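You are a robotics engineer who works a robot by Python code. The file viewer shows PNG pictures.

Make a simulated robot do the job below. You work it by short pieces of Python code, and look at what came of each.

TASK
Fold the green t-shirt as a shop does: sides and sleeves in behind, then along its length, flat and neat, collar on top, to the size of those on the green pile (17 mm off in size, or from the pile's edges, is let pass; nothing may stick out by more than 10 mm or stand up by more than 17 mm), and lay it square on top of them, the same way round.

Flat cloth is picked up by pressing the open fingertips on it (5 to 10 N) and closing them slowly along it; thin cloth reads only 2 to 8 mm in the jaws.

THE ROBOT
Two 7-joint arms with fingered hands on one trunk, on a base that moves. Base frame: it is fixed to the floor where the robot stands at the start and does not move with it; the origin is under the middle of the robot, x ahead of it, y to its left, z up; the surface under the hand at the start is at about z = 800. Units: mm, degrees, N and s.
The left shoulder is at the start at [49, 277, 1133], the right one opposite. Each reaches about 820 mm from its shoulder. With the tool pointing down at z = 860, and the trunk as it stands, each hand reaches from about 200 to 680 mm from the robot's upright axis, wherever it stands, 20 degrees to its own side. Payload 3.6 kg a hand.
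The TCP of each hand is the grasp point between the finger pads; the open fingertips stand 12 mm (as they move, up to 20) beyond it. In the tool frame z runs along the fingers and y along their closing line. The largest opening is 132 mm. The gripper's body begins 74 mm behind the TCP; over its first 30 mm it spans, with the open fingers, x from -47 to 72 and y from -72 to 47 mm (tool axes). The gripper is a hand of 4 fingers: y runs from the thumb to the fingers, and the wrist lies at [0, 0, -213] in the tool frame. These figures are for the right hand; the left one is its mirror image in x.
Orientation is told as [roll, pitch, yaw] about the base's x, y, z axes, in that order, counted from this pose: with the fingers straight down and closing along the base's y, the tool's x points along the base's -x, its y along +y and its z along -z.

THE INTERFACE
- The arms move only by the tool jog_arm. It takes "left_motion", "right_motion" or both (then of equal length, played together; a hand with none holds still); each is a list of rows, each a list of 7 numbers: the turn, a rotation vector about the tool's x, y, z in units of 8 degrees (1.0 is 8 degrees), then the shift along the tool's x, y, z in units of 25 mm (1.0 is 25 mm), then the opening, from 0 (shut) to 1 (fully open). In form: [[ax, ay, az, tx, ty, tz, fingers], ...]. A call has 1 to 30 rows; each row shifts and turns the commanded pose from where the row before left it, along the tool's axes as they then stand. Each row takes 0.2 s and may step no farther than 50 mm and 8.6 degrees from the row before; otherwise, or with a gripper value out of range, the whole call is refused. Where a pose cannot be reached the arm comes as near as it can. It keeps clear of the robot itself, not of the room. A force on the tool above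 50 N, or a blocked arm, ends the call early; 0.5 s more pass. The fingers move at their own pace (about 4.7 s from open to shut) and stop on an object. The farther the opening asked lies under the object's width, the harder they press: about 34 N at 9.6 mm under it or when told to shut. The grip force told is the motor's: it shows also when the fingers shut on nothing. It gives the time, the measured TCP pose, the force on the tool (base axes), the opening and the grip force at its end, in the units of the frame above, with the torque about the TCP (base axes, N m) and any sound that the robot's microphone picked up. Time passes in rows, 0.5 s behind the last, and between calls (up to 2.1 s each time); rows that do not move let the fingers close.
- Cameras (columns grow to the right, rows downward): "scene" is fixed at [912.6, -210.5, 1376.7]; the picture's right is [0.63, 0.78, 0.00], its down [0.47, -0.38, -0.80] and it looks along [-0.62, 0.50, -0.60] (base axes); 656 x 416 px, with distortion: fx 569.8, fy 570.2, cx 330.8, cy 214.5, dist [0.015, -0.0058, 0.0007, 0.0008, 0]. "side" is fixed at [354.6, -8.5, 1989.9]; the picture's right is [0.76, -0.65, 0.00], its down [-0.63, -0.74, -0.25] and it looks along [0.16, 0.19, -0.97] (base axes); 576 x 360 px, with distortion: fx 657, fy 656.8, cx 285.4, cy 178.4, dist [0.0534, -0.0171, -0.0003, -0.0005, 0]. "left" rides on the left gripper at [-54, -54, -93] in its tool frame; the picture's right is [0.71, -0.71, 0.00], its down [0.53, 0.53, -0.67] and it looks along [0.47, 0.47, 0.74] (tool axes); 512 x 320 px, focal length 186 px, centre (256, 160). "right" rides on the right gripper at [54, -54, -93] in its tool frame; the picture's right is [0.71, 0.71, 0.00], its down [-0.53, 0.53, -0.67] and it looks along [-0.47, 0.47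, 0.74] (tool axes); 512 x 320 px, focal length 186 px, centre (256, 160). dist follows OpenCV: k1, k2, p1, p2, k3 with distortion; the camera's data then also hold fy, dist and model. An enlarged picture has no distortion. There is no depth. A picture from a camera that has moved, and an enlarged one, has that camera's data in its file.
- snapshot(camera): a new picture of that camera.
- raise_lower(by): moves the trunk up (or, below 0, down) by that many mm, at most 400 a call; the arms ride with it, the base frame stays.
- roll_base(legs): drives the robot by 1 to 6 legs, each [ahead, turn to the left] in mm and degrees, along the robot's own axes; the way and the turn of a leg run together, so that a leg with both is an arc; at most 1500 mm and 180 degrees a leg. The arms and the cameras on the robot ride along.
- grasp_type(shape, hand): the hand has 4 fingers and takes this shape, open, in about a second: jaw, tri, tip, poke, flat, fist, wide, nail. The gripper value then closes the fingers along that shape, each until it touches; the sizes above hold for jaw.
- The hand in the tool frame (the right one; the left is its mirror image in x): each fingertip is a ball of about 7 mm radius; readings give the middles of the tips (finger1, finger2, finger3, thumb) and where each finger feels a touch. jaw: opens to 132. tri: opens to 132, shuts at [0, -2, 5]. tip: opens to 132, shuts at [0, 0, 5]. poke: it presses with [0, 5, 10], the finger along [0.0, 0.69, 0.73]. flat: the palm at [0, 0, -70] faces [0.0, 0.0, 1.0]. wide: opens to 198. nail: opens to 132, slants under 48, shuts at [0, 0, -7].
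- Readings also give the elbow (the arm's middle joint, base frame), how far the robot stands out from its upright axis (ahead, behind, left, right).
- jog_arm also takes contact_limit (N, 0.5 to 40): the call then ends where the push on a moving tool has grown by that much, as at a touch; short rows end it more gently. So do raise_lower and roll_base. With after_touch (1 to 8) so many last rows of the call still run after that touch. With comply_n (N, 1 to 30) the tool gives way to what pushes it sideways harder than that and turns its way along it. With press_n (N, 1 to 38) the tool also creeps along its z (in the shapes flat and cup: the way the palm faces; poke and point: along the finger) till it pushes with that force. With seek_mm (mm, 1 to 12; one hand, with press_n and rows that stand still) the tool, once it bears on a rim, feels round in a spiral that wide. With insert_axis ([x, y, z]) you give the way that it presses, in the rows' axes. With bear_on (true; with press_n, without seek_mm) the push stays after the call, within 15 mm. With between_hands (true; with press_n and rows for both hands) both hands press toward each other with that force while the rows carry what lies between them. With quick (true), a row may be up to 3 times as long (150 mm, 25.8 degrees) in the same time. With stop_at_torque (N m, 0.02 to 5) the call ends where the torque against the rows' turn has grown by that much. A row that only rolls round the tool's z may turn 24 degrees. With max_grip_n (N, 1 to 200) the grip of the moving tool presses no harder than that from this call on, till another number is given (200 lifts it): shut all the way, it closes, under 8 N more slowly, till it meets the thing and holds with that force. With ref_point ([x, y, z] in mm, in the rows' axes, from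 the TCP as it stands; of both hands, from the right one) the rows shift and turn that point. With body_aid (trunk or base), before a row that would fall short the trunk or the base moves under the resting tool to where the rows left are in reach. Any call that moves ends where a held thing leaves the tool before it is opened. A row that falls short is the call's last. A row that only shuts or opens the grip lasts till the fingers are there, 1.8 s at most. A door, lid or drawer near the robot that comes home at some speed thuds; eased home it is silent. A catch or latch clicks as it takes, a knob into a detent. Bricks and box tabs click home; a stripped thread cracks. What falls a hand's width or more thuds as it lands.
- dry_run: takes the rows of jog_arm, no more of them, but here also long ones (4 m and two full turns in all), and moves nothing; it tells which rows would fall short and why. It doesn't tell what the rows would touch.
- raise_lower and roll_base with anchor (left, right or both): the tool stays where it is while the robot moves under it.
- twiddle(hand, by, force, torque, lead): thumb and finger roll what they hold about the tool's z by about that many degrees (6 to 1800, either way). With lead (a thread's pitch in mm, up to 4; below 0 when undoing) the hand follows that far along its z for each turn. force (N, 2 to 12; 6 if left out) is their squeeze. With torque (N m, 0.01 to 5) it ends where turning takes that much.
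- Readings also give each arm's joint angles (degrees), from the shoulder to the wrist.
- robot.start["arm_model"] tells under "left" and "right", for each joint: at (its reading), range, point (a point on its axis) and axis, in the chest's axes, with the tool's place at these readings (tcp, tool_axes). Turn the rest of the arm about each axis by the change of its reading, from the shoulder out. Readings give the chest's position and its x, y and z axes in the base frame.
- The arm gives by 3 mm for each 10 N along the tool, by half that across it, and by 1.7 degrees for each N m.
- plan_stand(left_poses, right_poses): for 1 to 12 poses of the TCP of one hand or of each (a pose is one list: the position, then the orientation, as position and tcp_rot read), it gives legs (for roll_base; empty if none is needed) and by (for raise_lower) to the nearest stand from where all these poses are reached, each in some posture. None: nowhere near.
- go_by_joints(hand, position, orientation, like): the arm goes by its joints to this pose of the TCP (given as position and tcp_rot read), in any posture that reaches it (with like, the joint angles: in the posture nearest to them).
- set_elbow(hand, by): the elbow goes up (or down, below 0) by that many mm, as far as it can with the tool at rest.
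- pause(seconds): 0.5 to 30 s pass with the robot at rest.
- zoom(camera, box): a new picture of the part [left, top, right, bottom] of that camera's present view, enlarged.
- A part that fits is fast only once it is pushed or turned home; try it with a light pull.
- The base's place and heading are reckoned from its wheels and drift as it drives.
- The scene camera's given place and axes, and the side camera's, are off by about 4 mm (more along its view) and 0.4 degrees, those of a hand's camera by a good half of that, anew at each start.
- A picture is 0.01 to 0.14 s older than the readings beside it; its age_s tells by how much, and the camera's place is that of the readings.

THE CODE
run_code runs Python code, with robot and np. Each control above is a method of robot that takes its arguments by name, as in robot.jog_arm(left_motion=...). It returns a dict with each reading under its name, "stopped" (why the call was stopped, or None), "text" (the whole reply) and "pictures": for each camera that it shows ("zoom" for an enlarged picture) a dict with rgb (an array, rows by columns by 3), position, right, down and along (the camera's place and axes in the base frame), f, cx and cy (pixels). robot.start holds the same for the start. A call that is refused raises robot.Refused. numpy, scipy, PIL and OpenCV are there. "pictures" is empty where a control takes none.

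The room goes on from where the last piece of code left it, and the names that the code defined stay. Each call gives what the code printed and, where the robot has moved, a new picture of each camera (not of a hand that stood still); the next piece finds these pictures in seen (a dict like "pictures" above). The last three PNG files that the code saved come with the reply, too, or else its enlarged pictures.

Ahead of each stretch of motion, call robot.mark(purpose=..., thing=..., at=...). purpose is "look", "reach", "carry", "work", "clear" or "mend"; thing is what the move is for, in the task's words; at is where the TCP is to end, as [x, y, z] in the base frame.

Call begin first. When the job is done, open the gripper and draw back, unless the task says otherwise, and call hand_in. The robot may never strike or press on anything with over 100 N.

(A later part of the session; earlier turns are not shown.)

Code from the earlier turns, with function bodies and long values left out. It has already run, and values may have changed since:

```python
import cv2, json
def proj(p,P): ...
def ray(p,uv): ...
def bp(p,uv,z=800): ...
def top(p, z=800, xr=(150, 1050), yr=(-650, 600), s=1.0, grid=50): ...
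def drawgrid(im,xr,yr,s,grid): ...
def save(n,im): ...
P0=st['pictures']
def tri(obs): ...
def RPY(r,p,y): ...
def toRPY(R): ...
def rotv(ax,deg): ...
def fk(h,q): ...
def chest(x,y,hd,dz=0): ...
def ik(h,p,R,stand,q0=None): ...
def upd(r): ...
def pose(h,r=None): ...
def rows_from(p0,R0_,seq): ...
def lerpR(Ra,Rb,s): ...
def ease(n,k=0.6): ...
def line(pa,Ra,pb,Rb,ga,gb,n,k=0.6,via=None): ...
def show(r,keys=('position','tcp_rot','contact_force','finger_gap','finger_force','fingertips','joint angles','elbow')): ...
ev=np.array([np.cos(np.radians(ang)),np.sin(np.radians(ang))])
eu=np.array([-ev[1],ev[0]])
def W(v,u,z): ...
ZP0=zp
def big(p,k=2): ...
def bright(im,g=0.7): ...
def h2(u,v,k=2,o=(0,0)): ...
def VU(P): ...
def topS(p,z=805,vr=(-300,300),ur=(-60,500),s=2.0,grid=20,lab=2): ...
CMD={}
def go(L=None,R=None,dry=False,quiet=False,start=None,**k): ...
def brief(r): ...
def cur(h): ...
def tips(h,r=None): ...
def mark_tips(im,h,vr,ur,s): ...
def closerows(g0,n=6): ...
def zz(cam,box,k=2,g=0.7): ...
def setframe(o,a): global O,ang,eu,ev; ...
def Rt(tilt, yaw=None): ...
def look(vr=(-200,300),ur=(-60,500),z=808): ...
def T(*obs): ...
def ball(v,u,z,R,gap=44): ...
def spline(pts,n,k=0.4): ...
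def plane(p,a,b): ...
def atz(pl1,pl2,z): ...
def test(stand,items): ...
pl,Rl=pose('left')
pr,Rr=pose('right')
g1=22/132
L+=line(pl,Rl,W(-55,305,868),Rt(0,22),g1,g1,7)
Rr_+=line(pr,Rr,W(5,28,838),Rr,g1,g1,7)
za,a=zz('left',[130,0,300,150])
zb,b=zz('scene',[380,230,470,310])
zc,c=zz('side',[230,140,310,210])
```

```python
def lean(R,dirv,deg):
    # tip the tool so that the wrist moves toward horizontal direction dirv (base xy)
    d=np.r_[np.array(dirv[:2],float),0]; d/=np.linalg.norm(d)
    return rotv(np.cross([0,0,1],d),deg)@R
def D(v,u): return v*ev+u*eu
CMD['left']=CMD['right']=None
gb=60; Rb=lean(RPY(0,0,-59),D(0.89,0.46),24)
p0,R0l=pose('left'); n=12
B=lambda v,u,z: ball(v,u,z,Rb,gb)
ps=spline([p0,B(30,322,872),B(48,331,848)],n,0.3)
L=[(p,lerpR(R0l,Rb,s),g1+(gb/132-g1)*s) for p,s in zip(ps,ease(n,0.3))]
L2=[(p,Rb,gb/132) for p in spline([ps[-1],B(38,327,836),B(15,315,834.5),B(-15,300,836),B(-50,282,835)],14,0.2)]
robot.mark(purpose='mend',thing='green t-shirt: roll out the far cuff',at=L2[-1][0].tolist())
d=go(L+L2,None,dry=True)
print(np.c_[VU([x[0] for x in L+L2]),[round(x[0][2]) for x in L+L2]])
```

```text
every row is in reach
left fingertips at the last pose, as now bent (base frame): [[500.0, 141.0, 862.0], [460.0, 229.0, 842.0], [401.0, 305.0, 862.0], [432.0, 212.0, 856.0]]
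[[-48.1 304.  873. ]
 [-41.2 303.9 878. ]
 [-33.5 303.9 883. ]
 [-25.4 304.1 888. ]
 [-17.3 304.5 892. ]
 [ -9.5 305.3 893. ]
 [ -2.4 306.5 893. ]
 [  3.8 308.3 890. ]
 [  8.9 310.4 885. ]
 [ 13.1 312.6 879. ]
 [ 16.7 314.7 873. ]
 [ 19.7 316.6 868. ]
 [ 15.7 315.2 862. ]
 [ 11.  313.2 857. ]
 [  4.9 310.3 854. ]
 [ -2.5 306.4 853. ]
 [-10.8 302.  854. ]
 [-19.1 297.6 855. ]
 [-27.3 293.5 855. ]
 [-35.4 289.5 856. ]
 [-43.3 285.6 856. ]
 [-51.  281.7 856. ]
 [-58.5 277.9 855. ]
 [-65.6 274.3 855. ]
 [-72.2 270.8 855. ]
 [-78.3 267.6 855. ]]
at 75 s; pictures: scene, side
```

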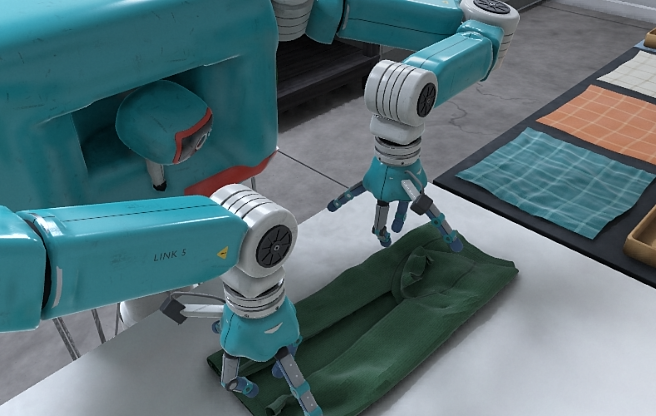

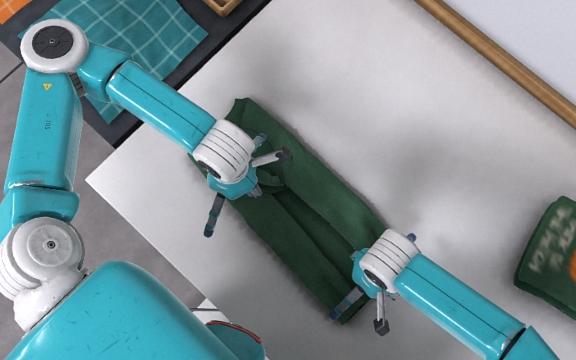

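```python
r=go(L+L2,None); print(VU(tips('left')),tips('left')[:,2])
s_=look()
_,c=zz('scene',[330,200,540,360]); save('c.png',c)
_,a=zz('left',[100,40,400,250]); save('b.png',a)
```

```text
t 80.1 stopped None base [167.1, 11.1, 6.0] chest z 1116.3
left [447.4, 221.3, 853.8] vu [-78.9 268.2] [-24.1, 0.1, -59.0] F [-0.1, 0.3, -0.3] gap 59.0 grip 0.0 q [54.5, 54.9, -55.9, 120.6, -82.5, 91.9, -81.8]
right [547.7, -12.2, 838.5] vu [ 4.9 28.3] [-0.2, 0.0, 4.1] F [0.6, -0.3, 0.0] gap 22.8 grip 0.1 q [95.0, 33.1, -95.8, 107.7, 90.3, -67.3, 4.5]
[[ -32.2  184.6]
 [ -50.8  282.4]
 [-119.4  354.5]
 [-111.3  251.9]] [861.84846716 833.89426612 862.11213996 863.34027309]
at 80 s; pictures: scene, left, side, a.png, c.png, b.png
```

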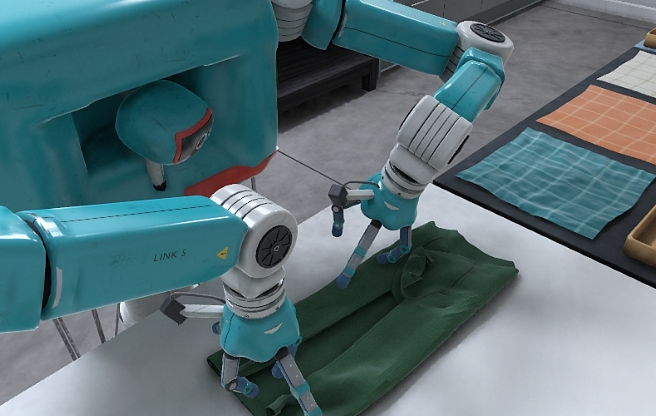

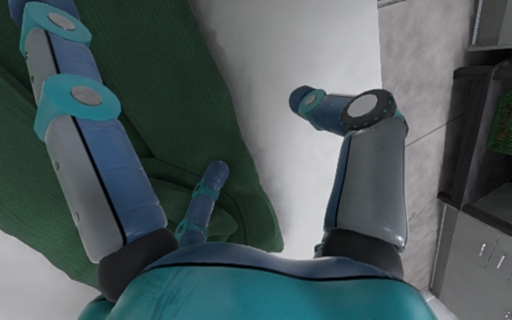

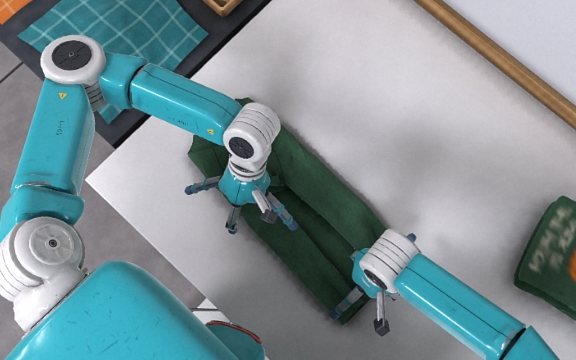

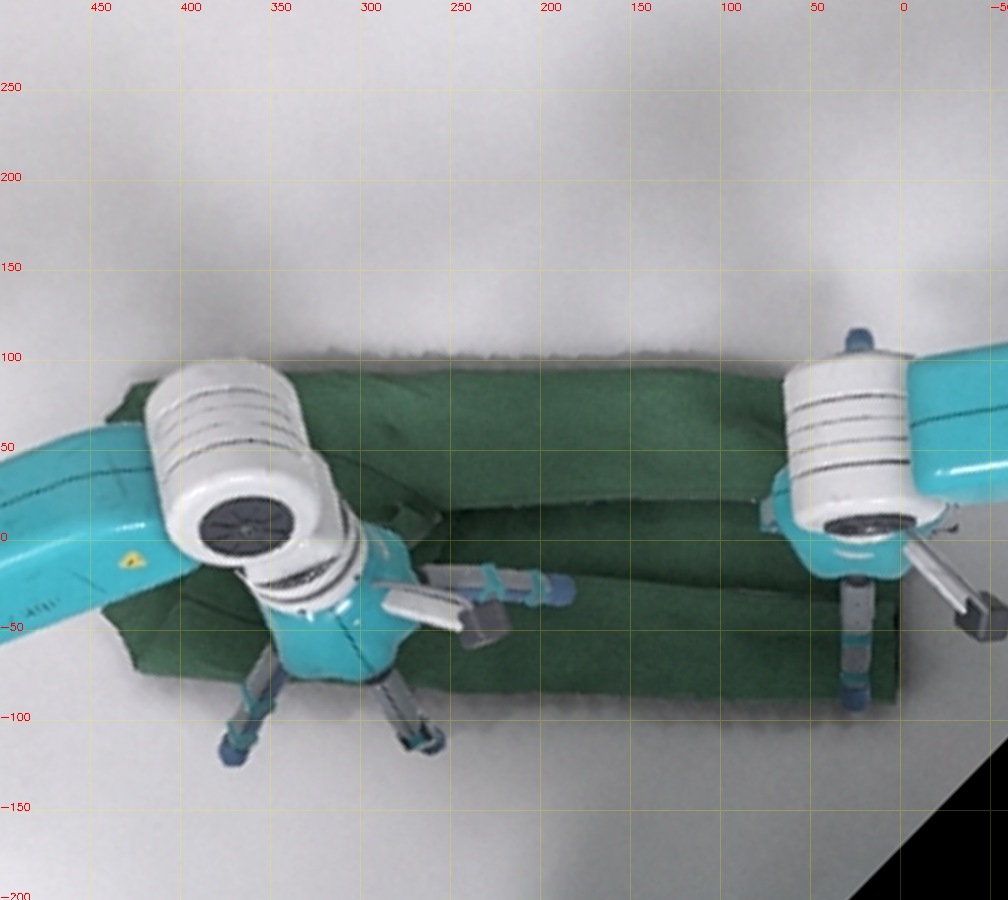

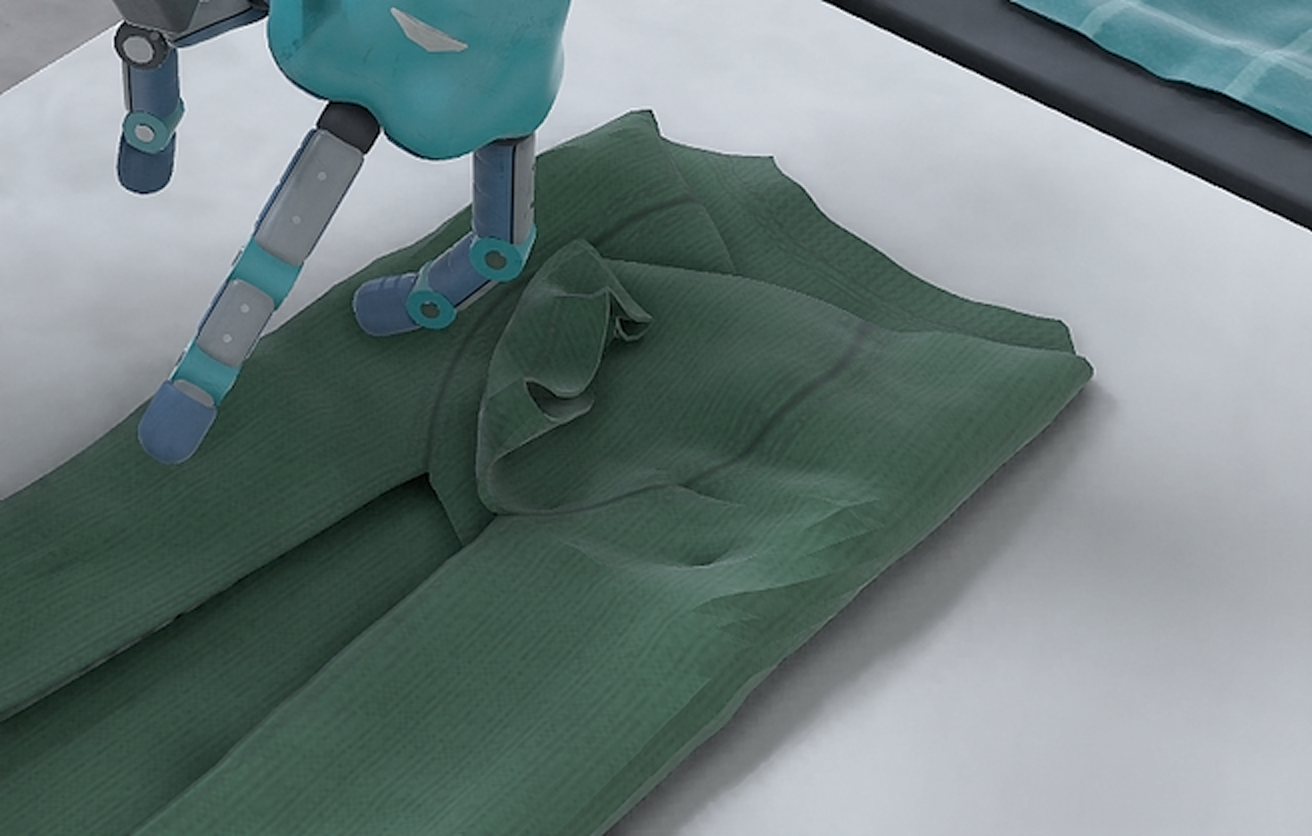

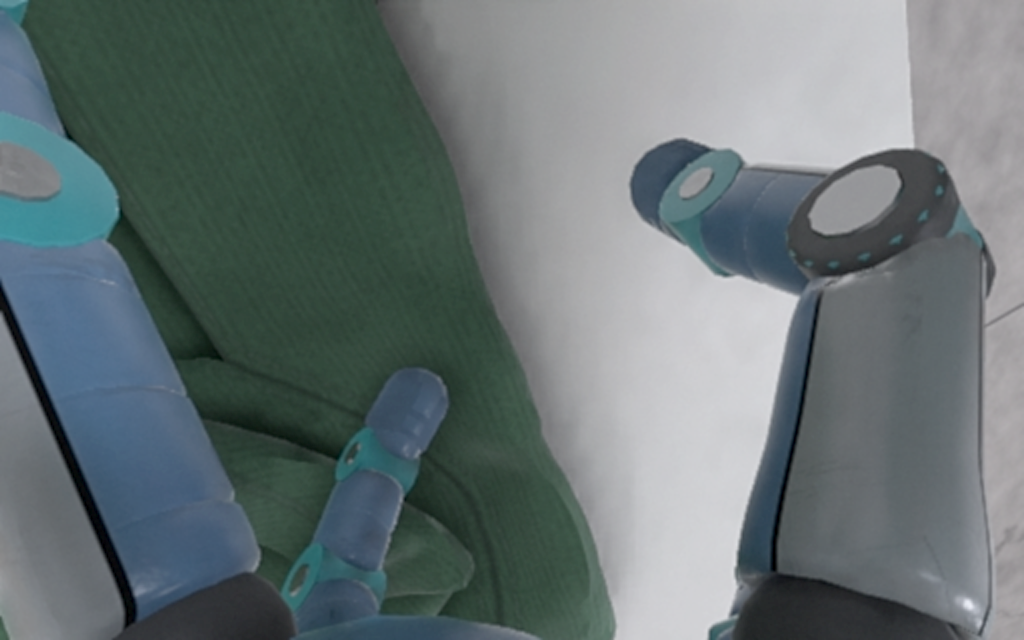

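```python
CMD['left']=None
Rb=lean(RPY(0,0,26),D(0.37,-0.93),27)
B=lambda v,u,z: W(v,u,z)-Rb@np.array([0,-(gb+14)/2,5.])
p0,R0l=pose('left'); n=14
ps=spline([p0,0.5*(p0+B(26,226,852))+[0,0,22],B(26,226,852)],n,0.3)
L=[(p,lerpR(R0l,Rb,s),gb/132) for p,s in zip(ps,ease(n,0.3))]
L2=[(p,Rb,gb/132) for p in spline([ps[-1],B(22,240,835),B(15,260,831.5),B(6,284,831.5)],8,0.3)]
robot.mark(purpose='mend',thing='green t-shirt: roll out the far cuff',at=L2[-1][0].tolist())
d=go(L+L2,None,dry=True)
# lowest fingertip along the way
loc=np.array([[-96,0,-9],[0,37,5],[96,0,-9],[0,-37,5.]])
print([round((p+loc@R.T)[:,2].min()) for p,R,_ in L+L2])
if 'every row' in d['text']:
    r=go(L+L2,None); print(VU(tips('left')),tips('left')[:,2])
    _,c=zz('scene',[330,200,540,360]); save('c.png',c)
    _,a=zz('left',[150,40,400,220]); save('b.png',a)
```

```text
every row is in reach
left fingertips at the last pose, as now bent (base frame): [[605.0, 309.0, 861.0], [502.0, 303.0, 865.0], [433.0, 225.0, 860.0], [531.0, 244.0, 831.0]]
[840, 846, 854, 861, 868, 875, 877, 877, 874, 869, 865, 860, 856, 852, 846, 839, 834, 832, 831, 831, 831, 832]
t 85.0 stopped None base [167.1, 11.1, 6.0] chest z 1115.6
left [517.2, 271.3, 852.3] vu [ -5.8 313.2] [27.1, -0.4, 26.1] F [-0.7, -0.3, -0.2] gap 59.0 grip 0.0 q [86.9, 45.4, -91.9, 109.1, -88.6, 97.0, 10.8]
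right [547.9, -12.3, 838.4] vu [ 5.  28.2] [-0.1, 0.0, 4.1] F [0.3, -0.5, 0.0] gap 22.8 grip 0.1 q [95.1, 33.2, -95.8, 107.7, 90.3, -67.4, 4.5]
[[ 84.4 345.4]
 [-19.  346. ]
 [-92.5 273.3]
 [  5.5 285.3]] [860.97982661 864.3925808  859.15158165 830.01368715]
at 85 s; pictures: scene, left, side, c.png, b.png
```

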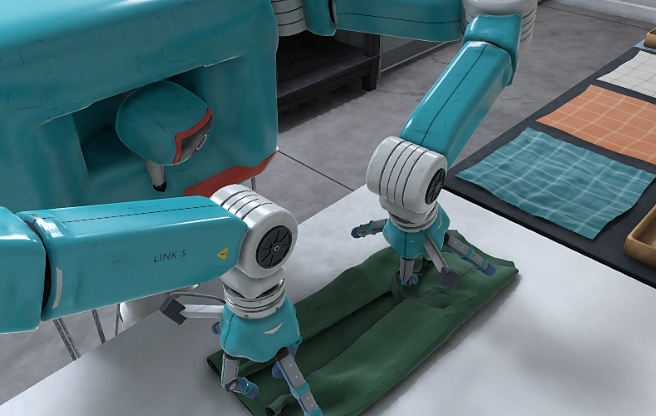

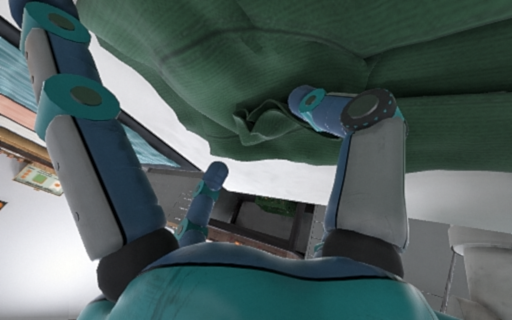

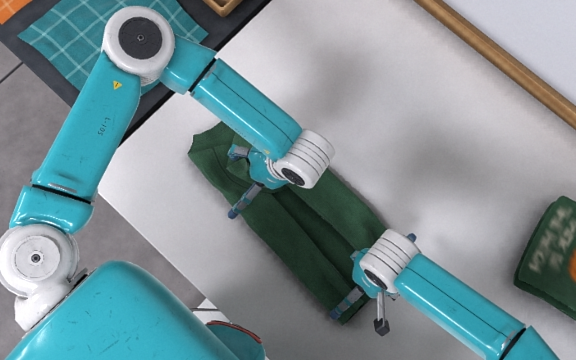

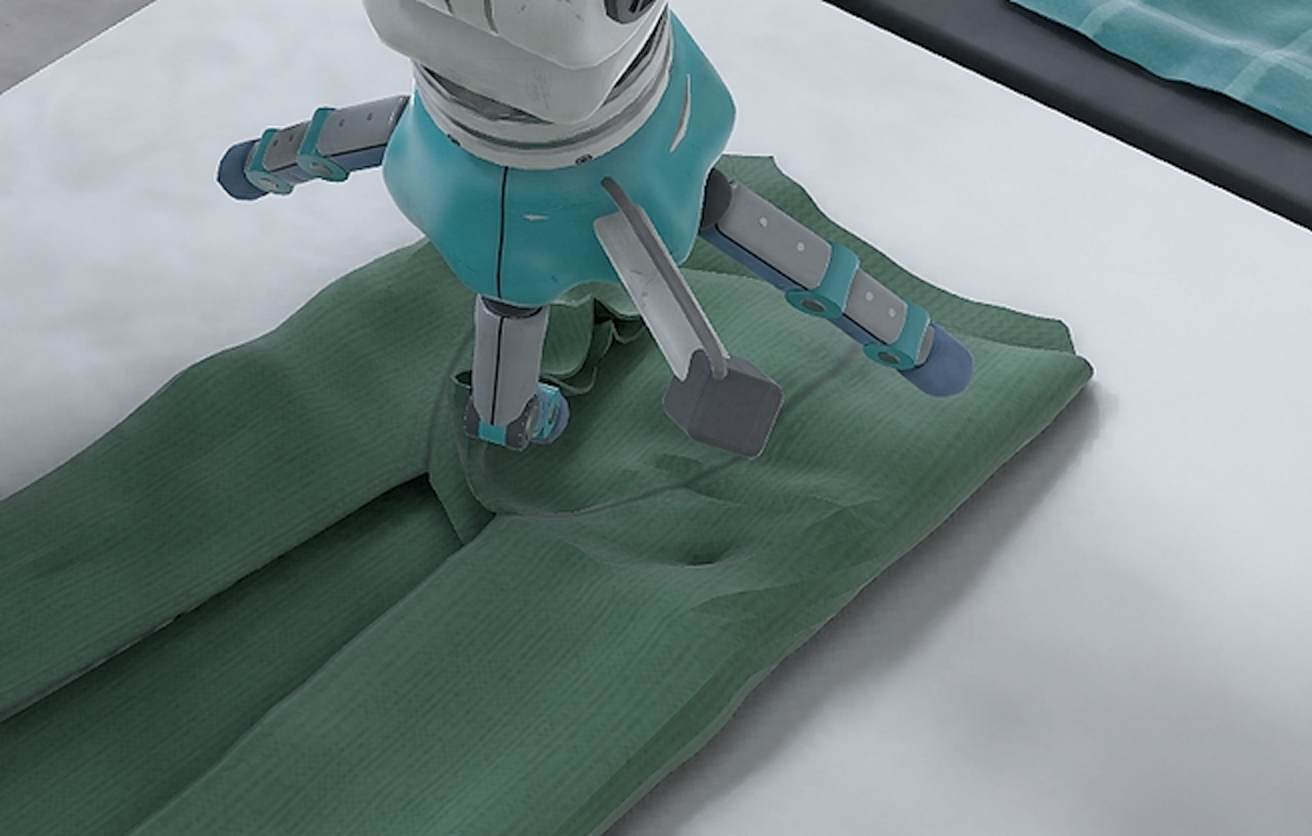

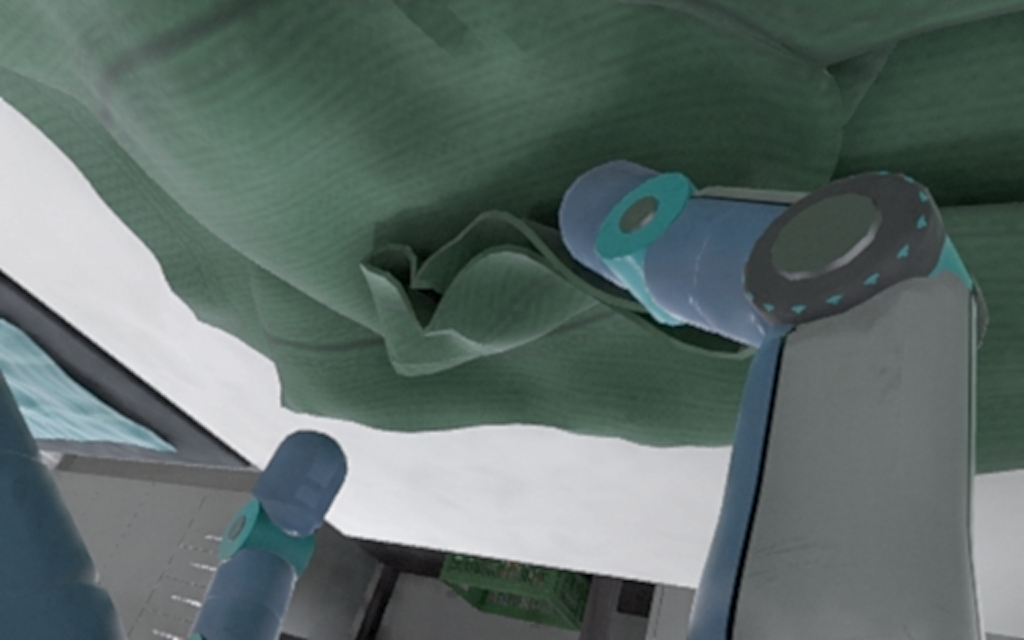

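```python
CMD['left']=None
p0,R0l=pose('left')
L=[(p,Rb,gb/132) for p in spline([p0,B(-5,305,831.5),B(-18,322,832),B(-40,329,833),B(-68,324,833),B(-84,318,840)],16,0.2)]
robot.mark(purpose='mend',thing='green t-shirt: roll out the far cuff',at=L[-1][0].tolist())
d=go(L,None,dry=True)
if 'every row' in d['text']:
    r=go(L,None); print(VU(tips('left')),tips('left')[:,2])
    s_=look()
    _,c=zz('scene',[330,200,540,360]); save('c.png',c)
    _,a=zz('left',[150,0,450,200]); save('b.png',a)
```

```text
every row is in reach
left fingertips at the last pose, as now bent (base frame): [[514.0, 336.0, 870.0], [410.0, 330.0, 874.0], [341.0, 252.0, 870.0], [439.0, 271.0, 840.0]]
t 88.6 stopped None base [167.1, 11.1, 6.0] chest z 1116.5
left [425.4, 297.8, 862.0] vu [-95.5 346.1] [27.0, 0.1, 26.1] F [0.2, 0.1, -0.2] gap 59.0 grip 0.1 q [85.8, 54.9, -93.3, 131.1, -89.1, 95.5, 23.2]
right [547.7, -12.2, 838.3] vu [ 4.9 28.3] [-0.2, 0.0, 4.1] F [0.3, -0.4, -0.1] gap 22.8 grip 0.0 q [95.0, 33.1, -95.9, 107.7, 90.2, -67.3, 4.5]
[[  -5.3  378.3]
 [-108.6  378.9]
 [-182.2  306.2]
 [ -84.4  318. ]] [869.85201858 874.02954747 869.69107984 839.76759464]
at 89 s; pictures: scene, left, side, a.png, c.png, b.png
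```

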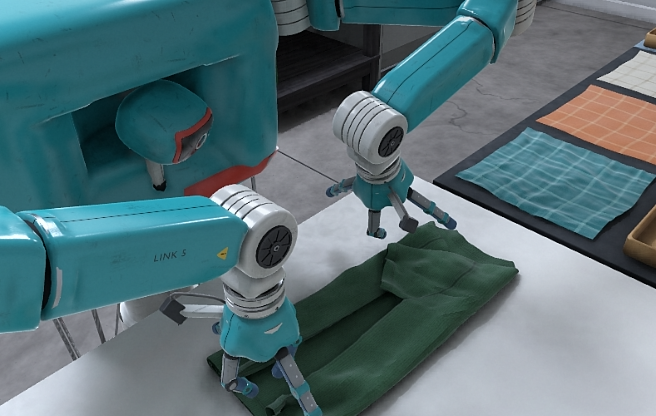

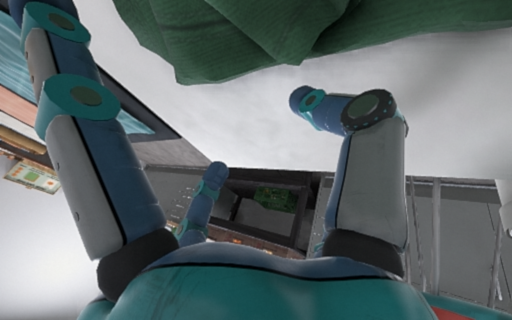

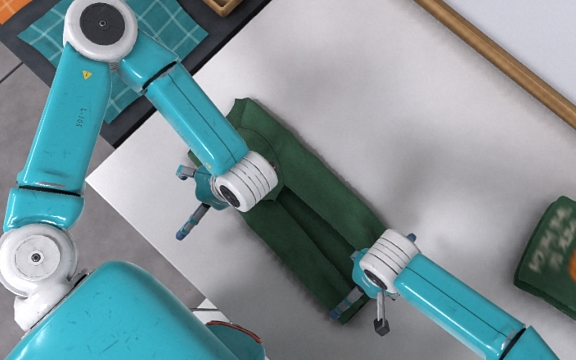

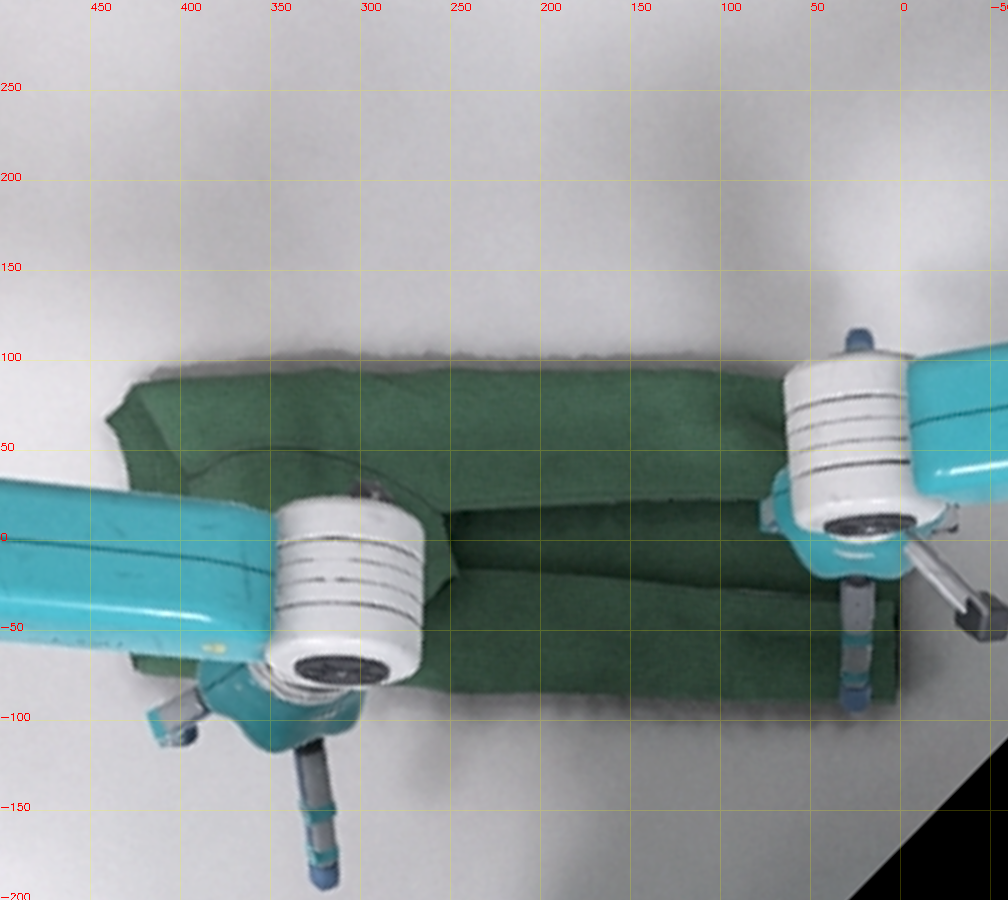

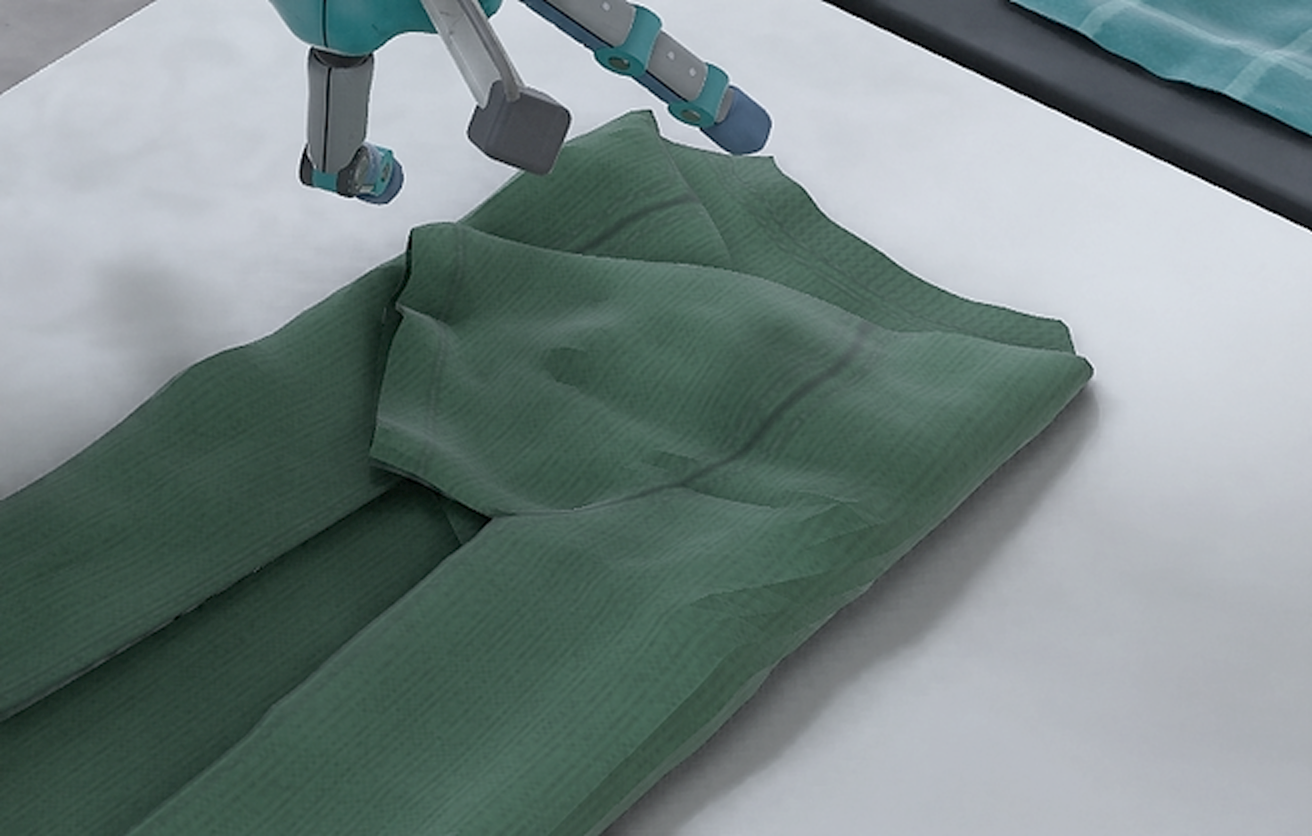

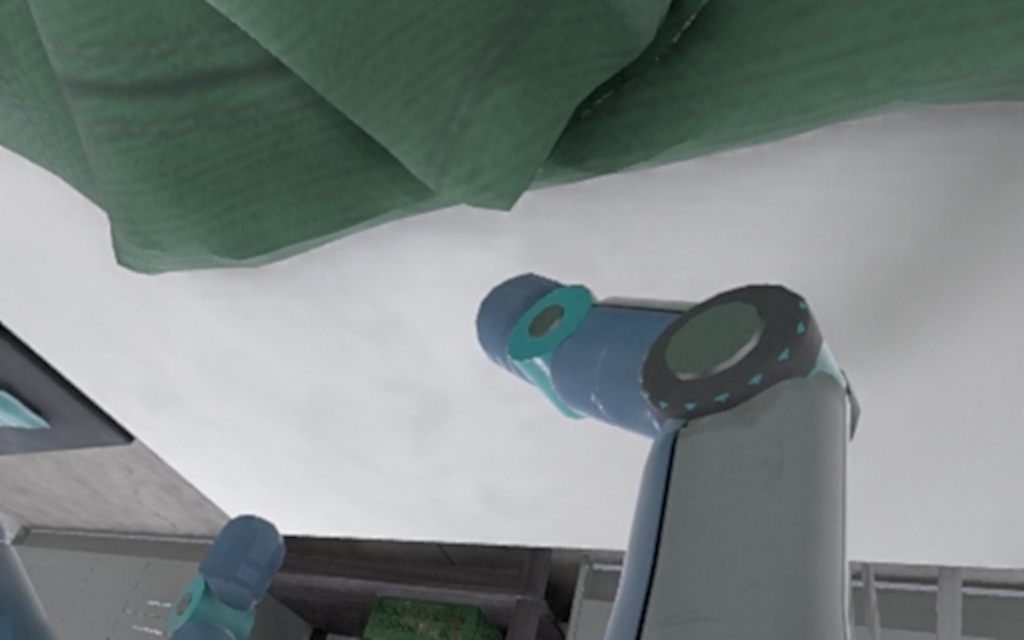

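```python
pa=19.5; evp=np.array([np.cos(np.radians(pa)),np.sin(np.radians(pa))]); eup=np.array([-evp[1],evp[0]])
OP=np.array([734.,-180])
def VP(P): d=np.atleast_2d(P)[:,:2]-OP; return np.round(np.c_[d@evp,d@eup],1)
for name,uv,zs_ in [('low hem',(149,374),(802,806)),('low shoulder',(137,414),(816,821,826)),('top hem',(150,446),(828,833,838)),('top side',(144,478),(842,847,852)),('top shoulder',(158,502),(845,850,855)),('neck',(218,543),(840,845,850,855)),('low fold bottom',(475,113),(803,808)),('low NL',(455,147),(826,831)),('top NL',(478,218),(850,855))]:
    print(name,[(z,VP(bp(ZP0,[h2(*uv)],z))[0].tolist()) for z in zs_])
def topP(p,z,vr=(-60,260),ur=(-300,80),s=2.5,grid=20):
    vs=np.arange(vr[1],vr[0],-1/s); us=np.arange(ur[1],ur[0],-1/s)
    V,U=np.meshgrid(vs,us,indexing='ij'); XY=OP+V[...,None]*evp+U[...,None]*eup
    uv=proj(p,np.concatenate([XY,np.full(V.shape+(1,),z)],-1)).astype(np.float32)
    im=bright(cv2.remap(np.ascontiguousarray(p['rgb']),uv[...,0],uv[...,1],cv2.INTER_CUBIC),0.7)
    return drawgrid(im,vr,ur,s,grid) if grid else im
save('a.png',topP(ZP0,853)); save('b.png',topP(P0['right'],853)); save('c.png',topP(P0['side'],850))
```

```text
low hem [(802, [0.4, -201.7]), (806, [-2.7, -195.0])]
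low shoulder [(816, [-0.7, -206.2]), (821, [-4.7, -197.4]), (826, [-8.6, -188.6])]
top hem [(828, [4.4, -203.4]), (833, [0.2, -194.3]), (838, [-4.0, -185.2])]
top side [(842, [1.7, -199.7]), (847, [-2.7, -190.2]), (852, [-7.1, -180.7])]
top shoulder [(845, [11.6, -207.6]), (850, [7.0, -197.8]), (855, [2.4, -188.0])]
neck [(840, [50.8, -235.1]), (845, [45.5, -225.0]), (850, [40.3, -214.9]), (855, [35.0, -204.8])]
low fold bottom [(803, [11.9, -9.4]), (808, [7.9, -4.3])]
low NL [(826, [-2.1, -1.8]), (831, [-6.2, 3.6])]
top NL [(850, [2.2, 1.1]), (855, [-2.3, 6.9])]
at 89 s; pictures: a.png, b.png, c.png
```

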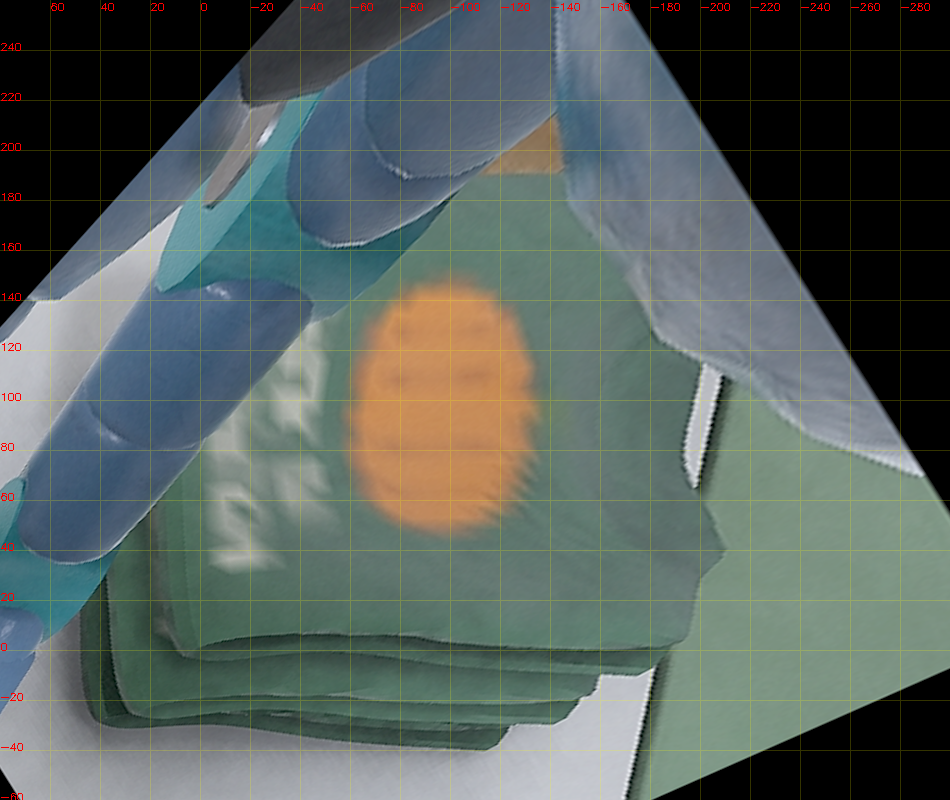

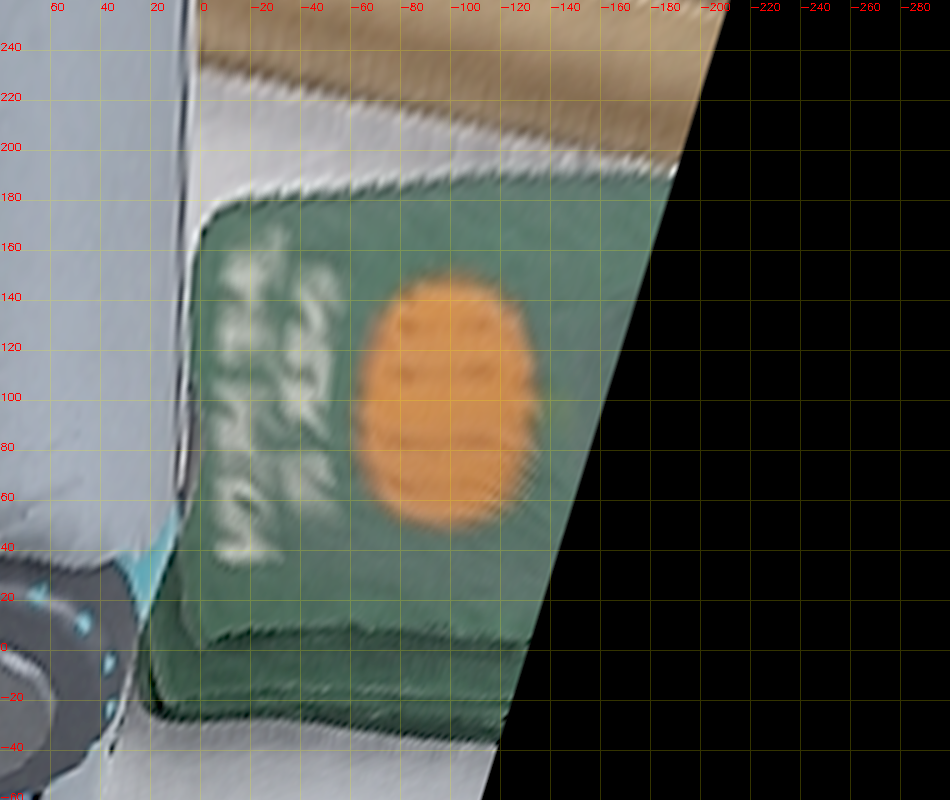

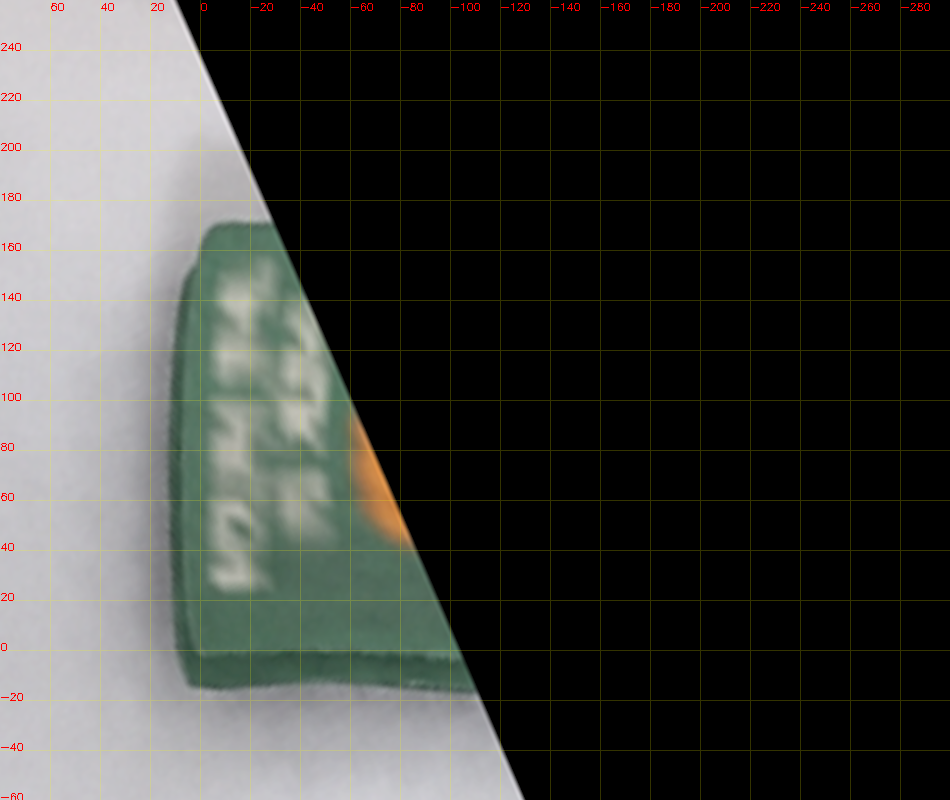

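```python
CMD['left']=CMD['right']=None
RL=RPY(0,0,56); RR=RPY(0,0,-48); g32=32/132
pl,Rl=pose('left');pr,Rr=pose('right'); n=16
L=line(pl,Rl,W(80,12,850),RL,gb/132,g32,n,via=W(75,190,925))
Rr_=line(pr,Rr,W(-77,12,842),RR,g1,g32,11,via=W(-35,20,870)); Rr_+=[Rr_[-1]]*(n-11)
robot.mark(purpose='reach',thing='green t-shirt: both hem corners',at=W(80,12,815).tolist())
d=go(L,Rr_,dry=True)
if 'every row' in d['text']:
    r=go(L,Rr_)
    zl=robot.snapshot(camera='left')['pictures']['left']; zr=robot.snapshot(camera='right')['pictures']['right']
    save('a.png',mark_tips(topS(zl,810,(0,130),(-50,90),6,10),'left',(0,130),(-50,90),6))
    save('b.png',mark_tips(topS(zr,805,(-130,0),(-50,90),6,10),'right',(-130,0),(-50,90),6))
    s_=robot.snapshot(camera='side')['pictures']['side']; save('c.png',topS(s_,808,(-200,200),(-60,500),1.8,50))
```

```text
every row is in reach
left fingertips at the last pose, as now bent (base frame): [[677.0, 56.0, 859.0], [592.0, -3.0, 845.0], [569.0, -103.0, 859.0], [654.0, -44.0, 844.0]]
right fingertips at the last pose, as now bent (base frame): [[405.0, 34.0, 848.0], [480.0, -22.0, 837.0], [532.0, -106.0, 852.0], [454.0, -46.0, 837.0]]
t 92.2 stopped None base [167.1, 11.1, 6.0] chest z 1119.8
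left [622.8, -24.0, 850.0] vu [78.9 11.3] [-0.1, -0.1, 55.9] F [-0.4, 0.3, -0.3] gap 31.7 grip 0.0 q [91.6, 6.2, -82.3, 64.2, -89.8, 80.2, 35.2]
right [467.0, -34.6, 841.6] vu [-77.2  11.6] [-0.2, 0.3, -47.9] F [0.5, -0.2, 0.3] gap 30.7 grip 0.0 q [94.8, 34.5, -96.5, 125.0, 83.3, -67.4, 73.6]
at 92 s; pictures: scene, right, left, side, a.png, b.png, c.png
```

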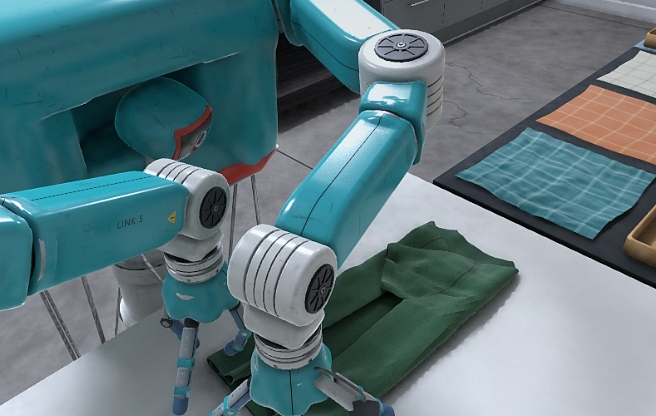

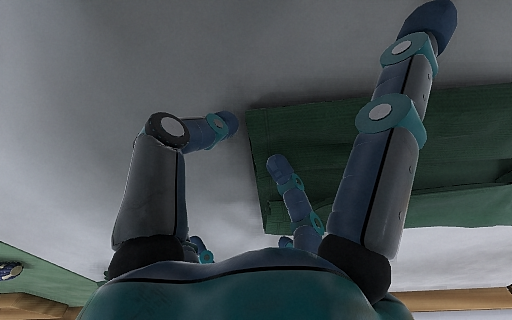

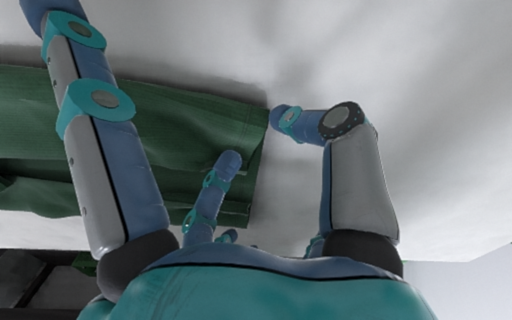

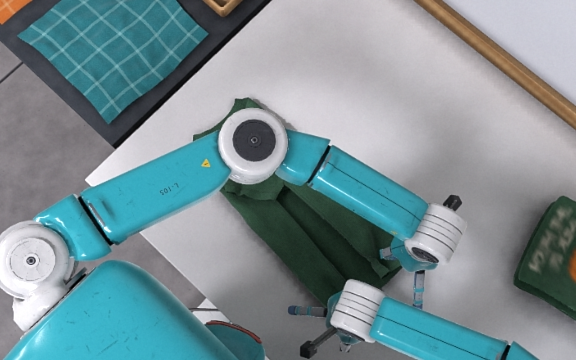

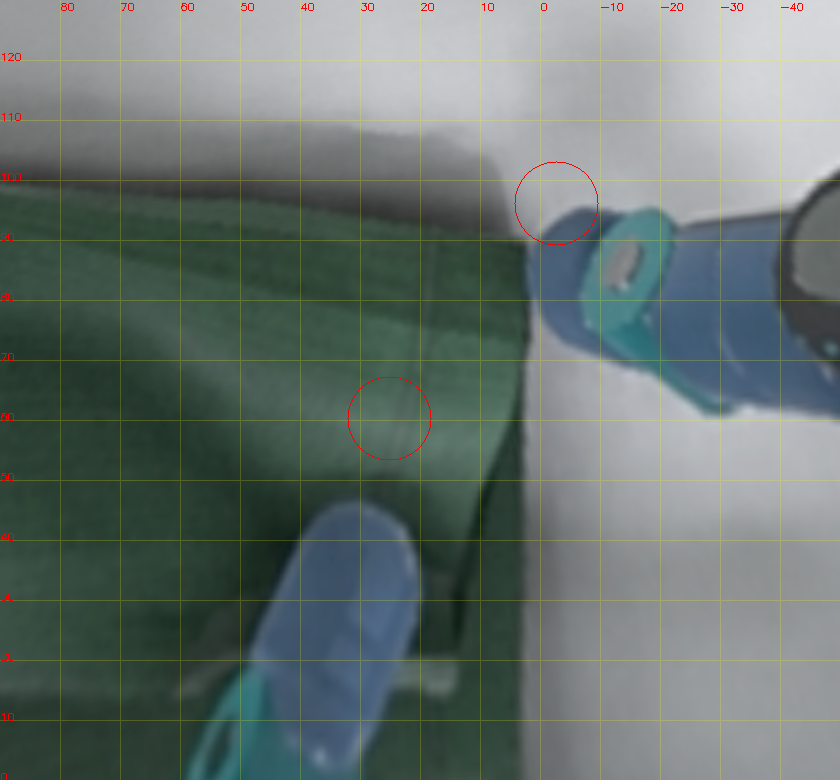

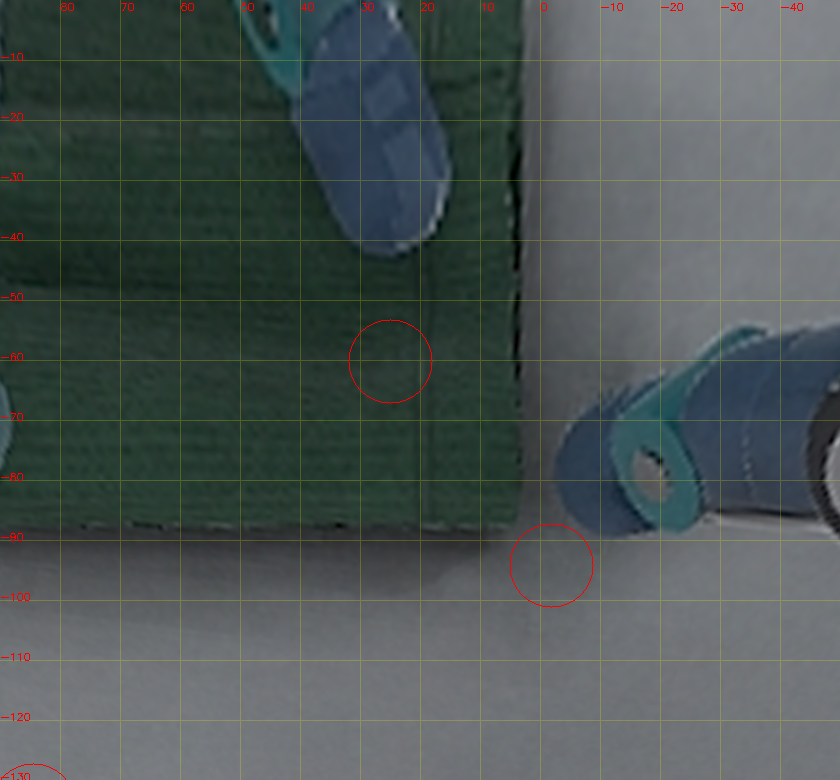

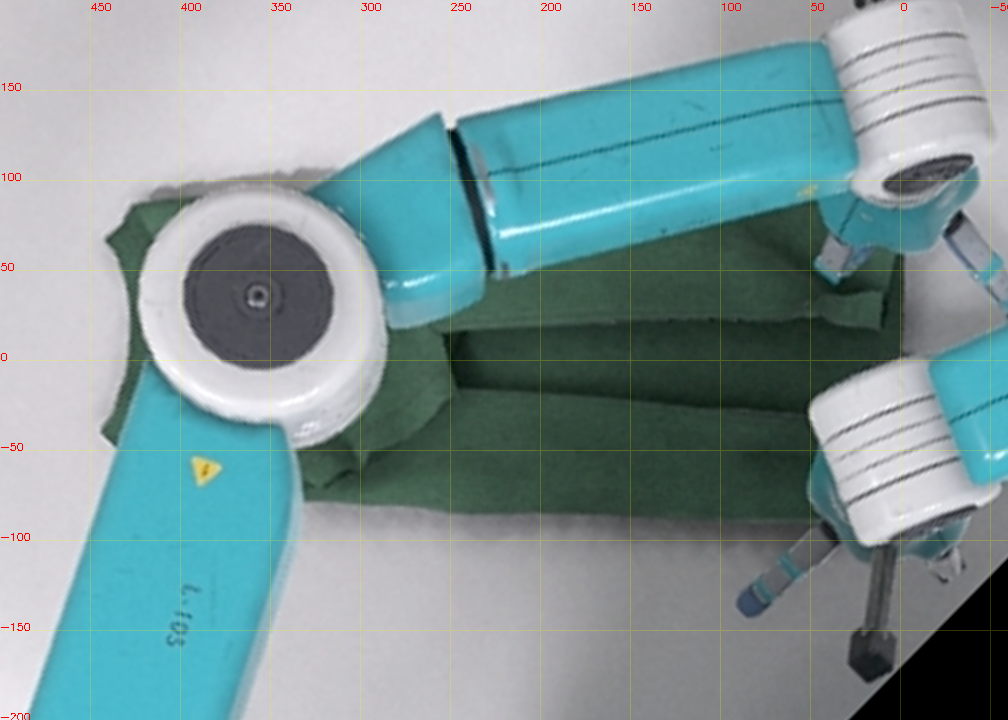

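```python
CMD['left']=CMD['right']=None
g38=38/132
pl,Rl=pose('left');pr,Rr=pose('right')
a_,b_=W(77,17,820),W(-75,17,814)
robot.mark(purpose='reach',thing='green t-shirt: pinch both hem corners',at=W(77,17,812).tolist())
r=go(line(pl,Rl,a_,RL,g32,g38,5),line(pr,Rr,b_,RR,g32,g38,5),quiet=True)
gs=[g38]*6+[x/132 for x in (32,26,20,15,10,5,0,0,0)]
r=go([(a_,RL,x) for x in gs],[(b_,RR,x) for x in gs],press_n=6,max_grip_n=15)
print(r['left_fingertips'],r['right_fingertips'])
_,a=zz('left',[150,70,340,220]); _,b=zz('right',[175,70,365,220]); _,c=zz('scene',[170,290,370,416])
save('a.png',a);save('b.png',b);save('c.png',c)
```

```text
t 99.8 stopped None base [167.1, 11.1, 6.0] chest z 1115.6
left [620.8, -18.3, 813.8] vu [77.4 17.1] [-0.1, -0.1, 56.0] F [-0.1, -0.1, 6.6] gap 12.5 grip 15.4 q [88.7, 5.8, -84.4, 63.9, -91.7, 77.4, 35.1]
right [469.0, -28.7, 807.6] vu [-74.8  17.3] [0.0, -0.1, -47.9] F [0.8, -0.7, 5.7] gap 14.4 grip 14.8 q [92.8, 31.2, -99.7, 121.7, 79.5, -65.6, 74.4]
{'left_mean force': [-0.62, 0.6, 5.08], 'right_mean force': [0.79, -0.39, 4.93]}
[[-77.0, -0.2, 3.5], [0.0, 6.5, 1.0], [77.7, -0.4, 2.8], [0.4, -8.3, 2.5]] [[75.3, -0.8, 4.3], [-0.1, 6.0, 0.0], [-75.6, 0.5, 4.3], [-0.6, -8.4, 2.8]]
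at 100 s; pictures: scene, right, left, side, a.png, b.png, c.png
```

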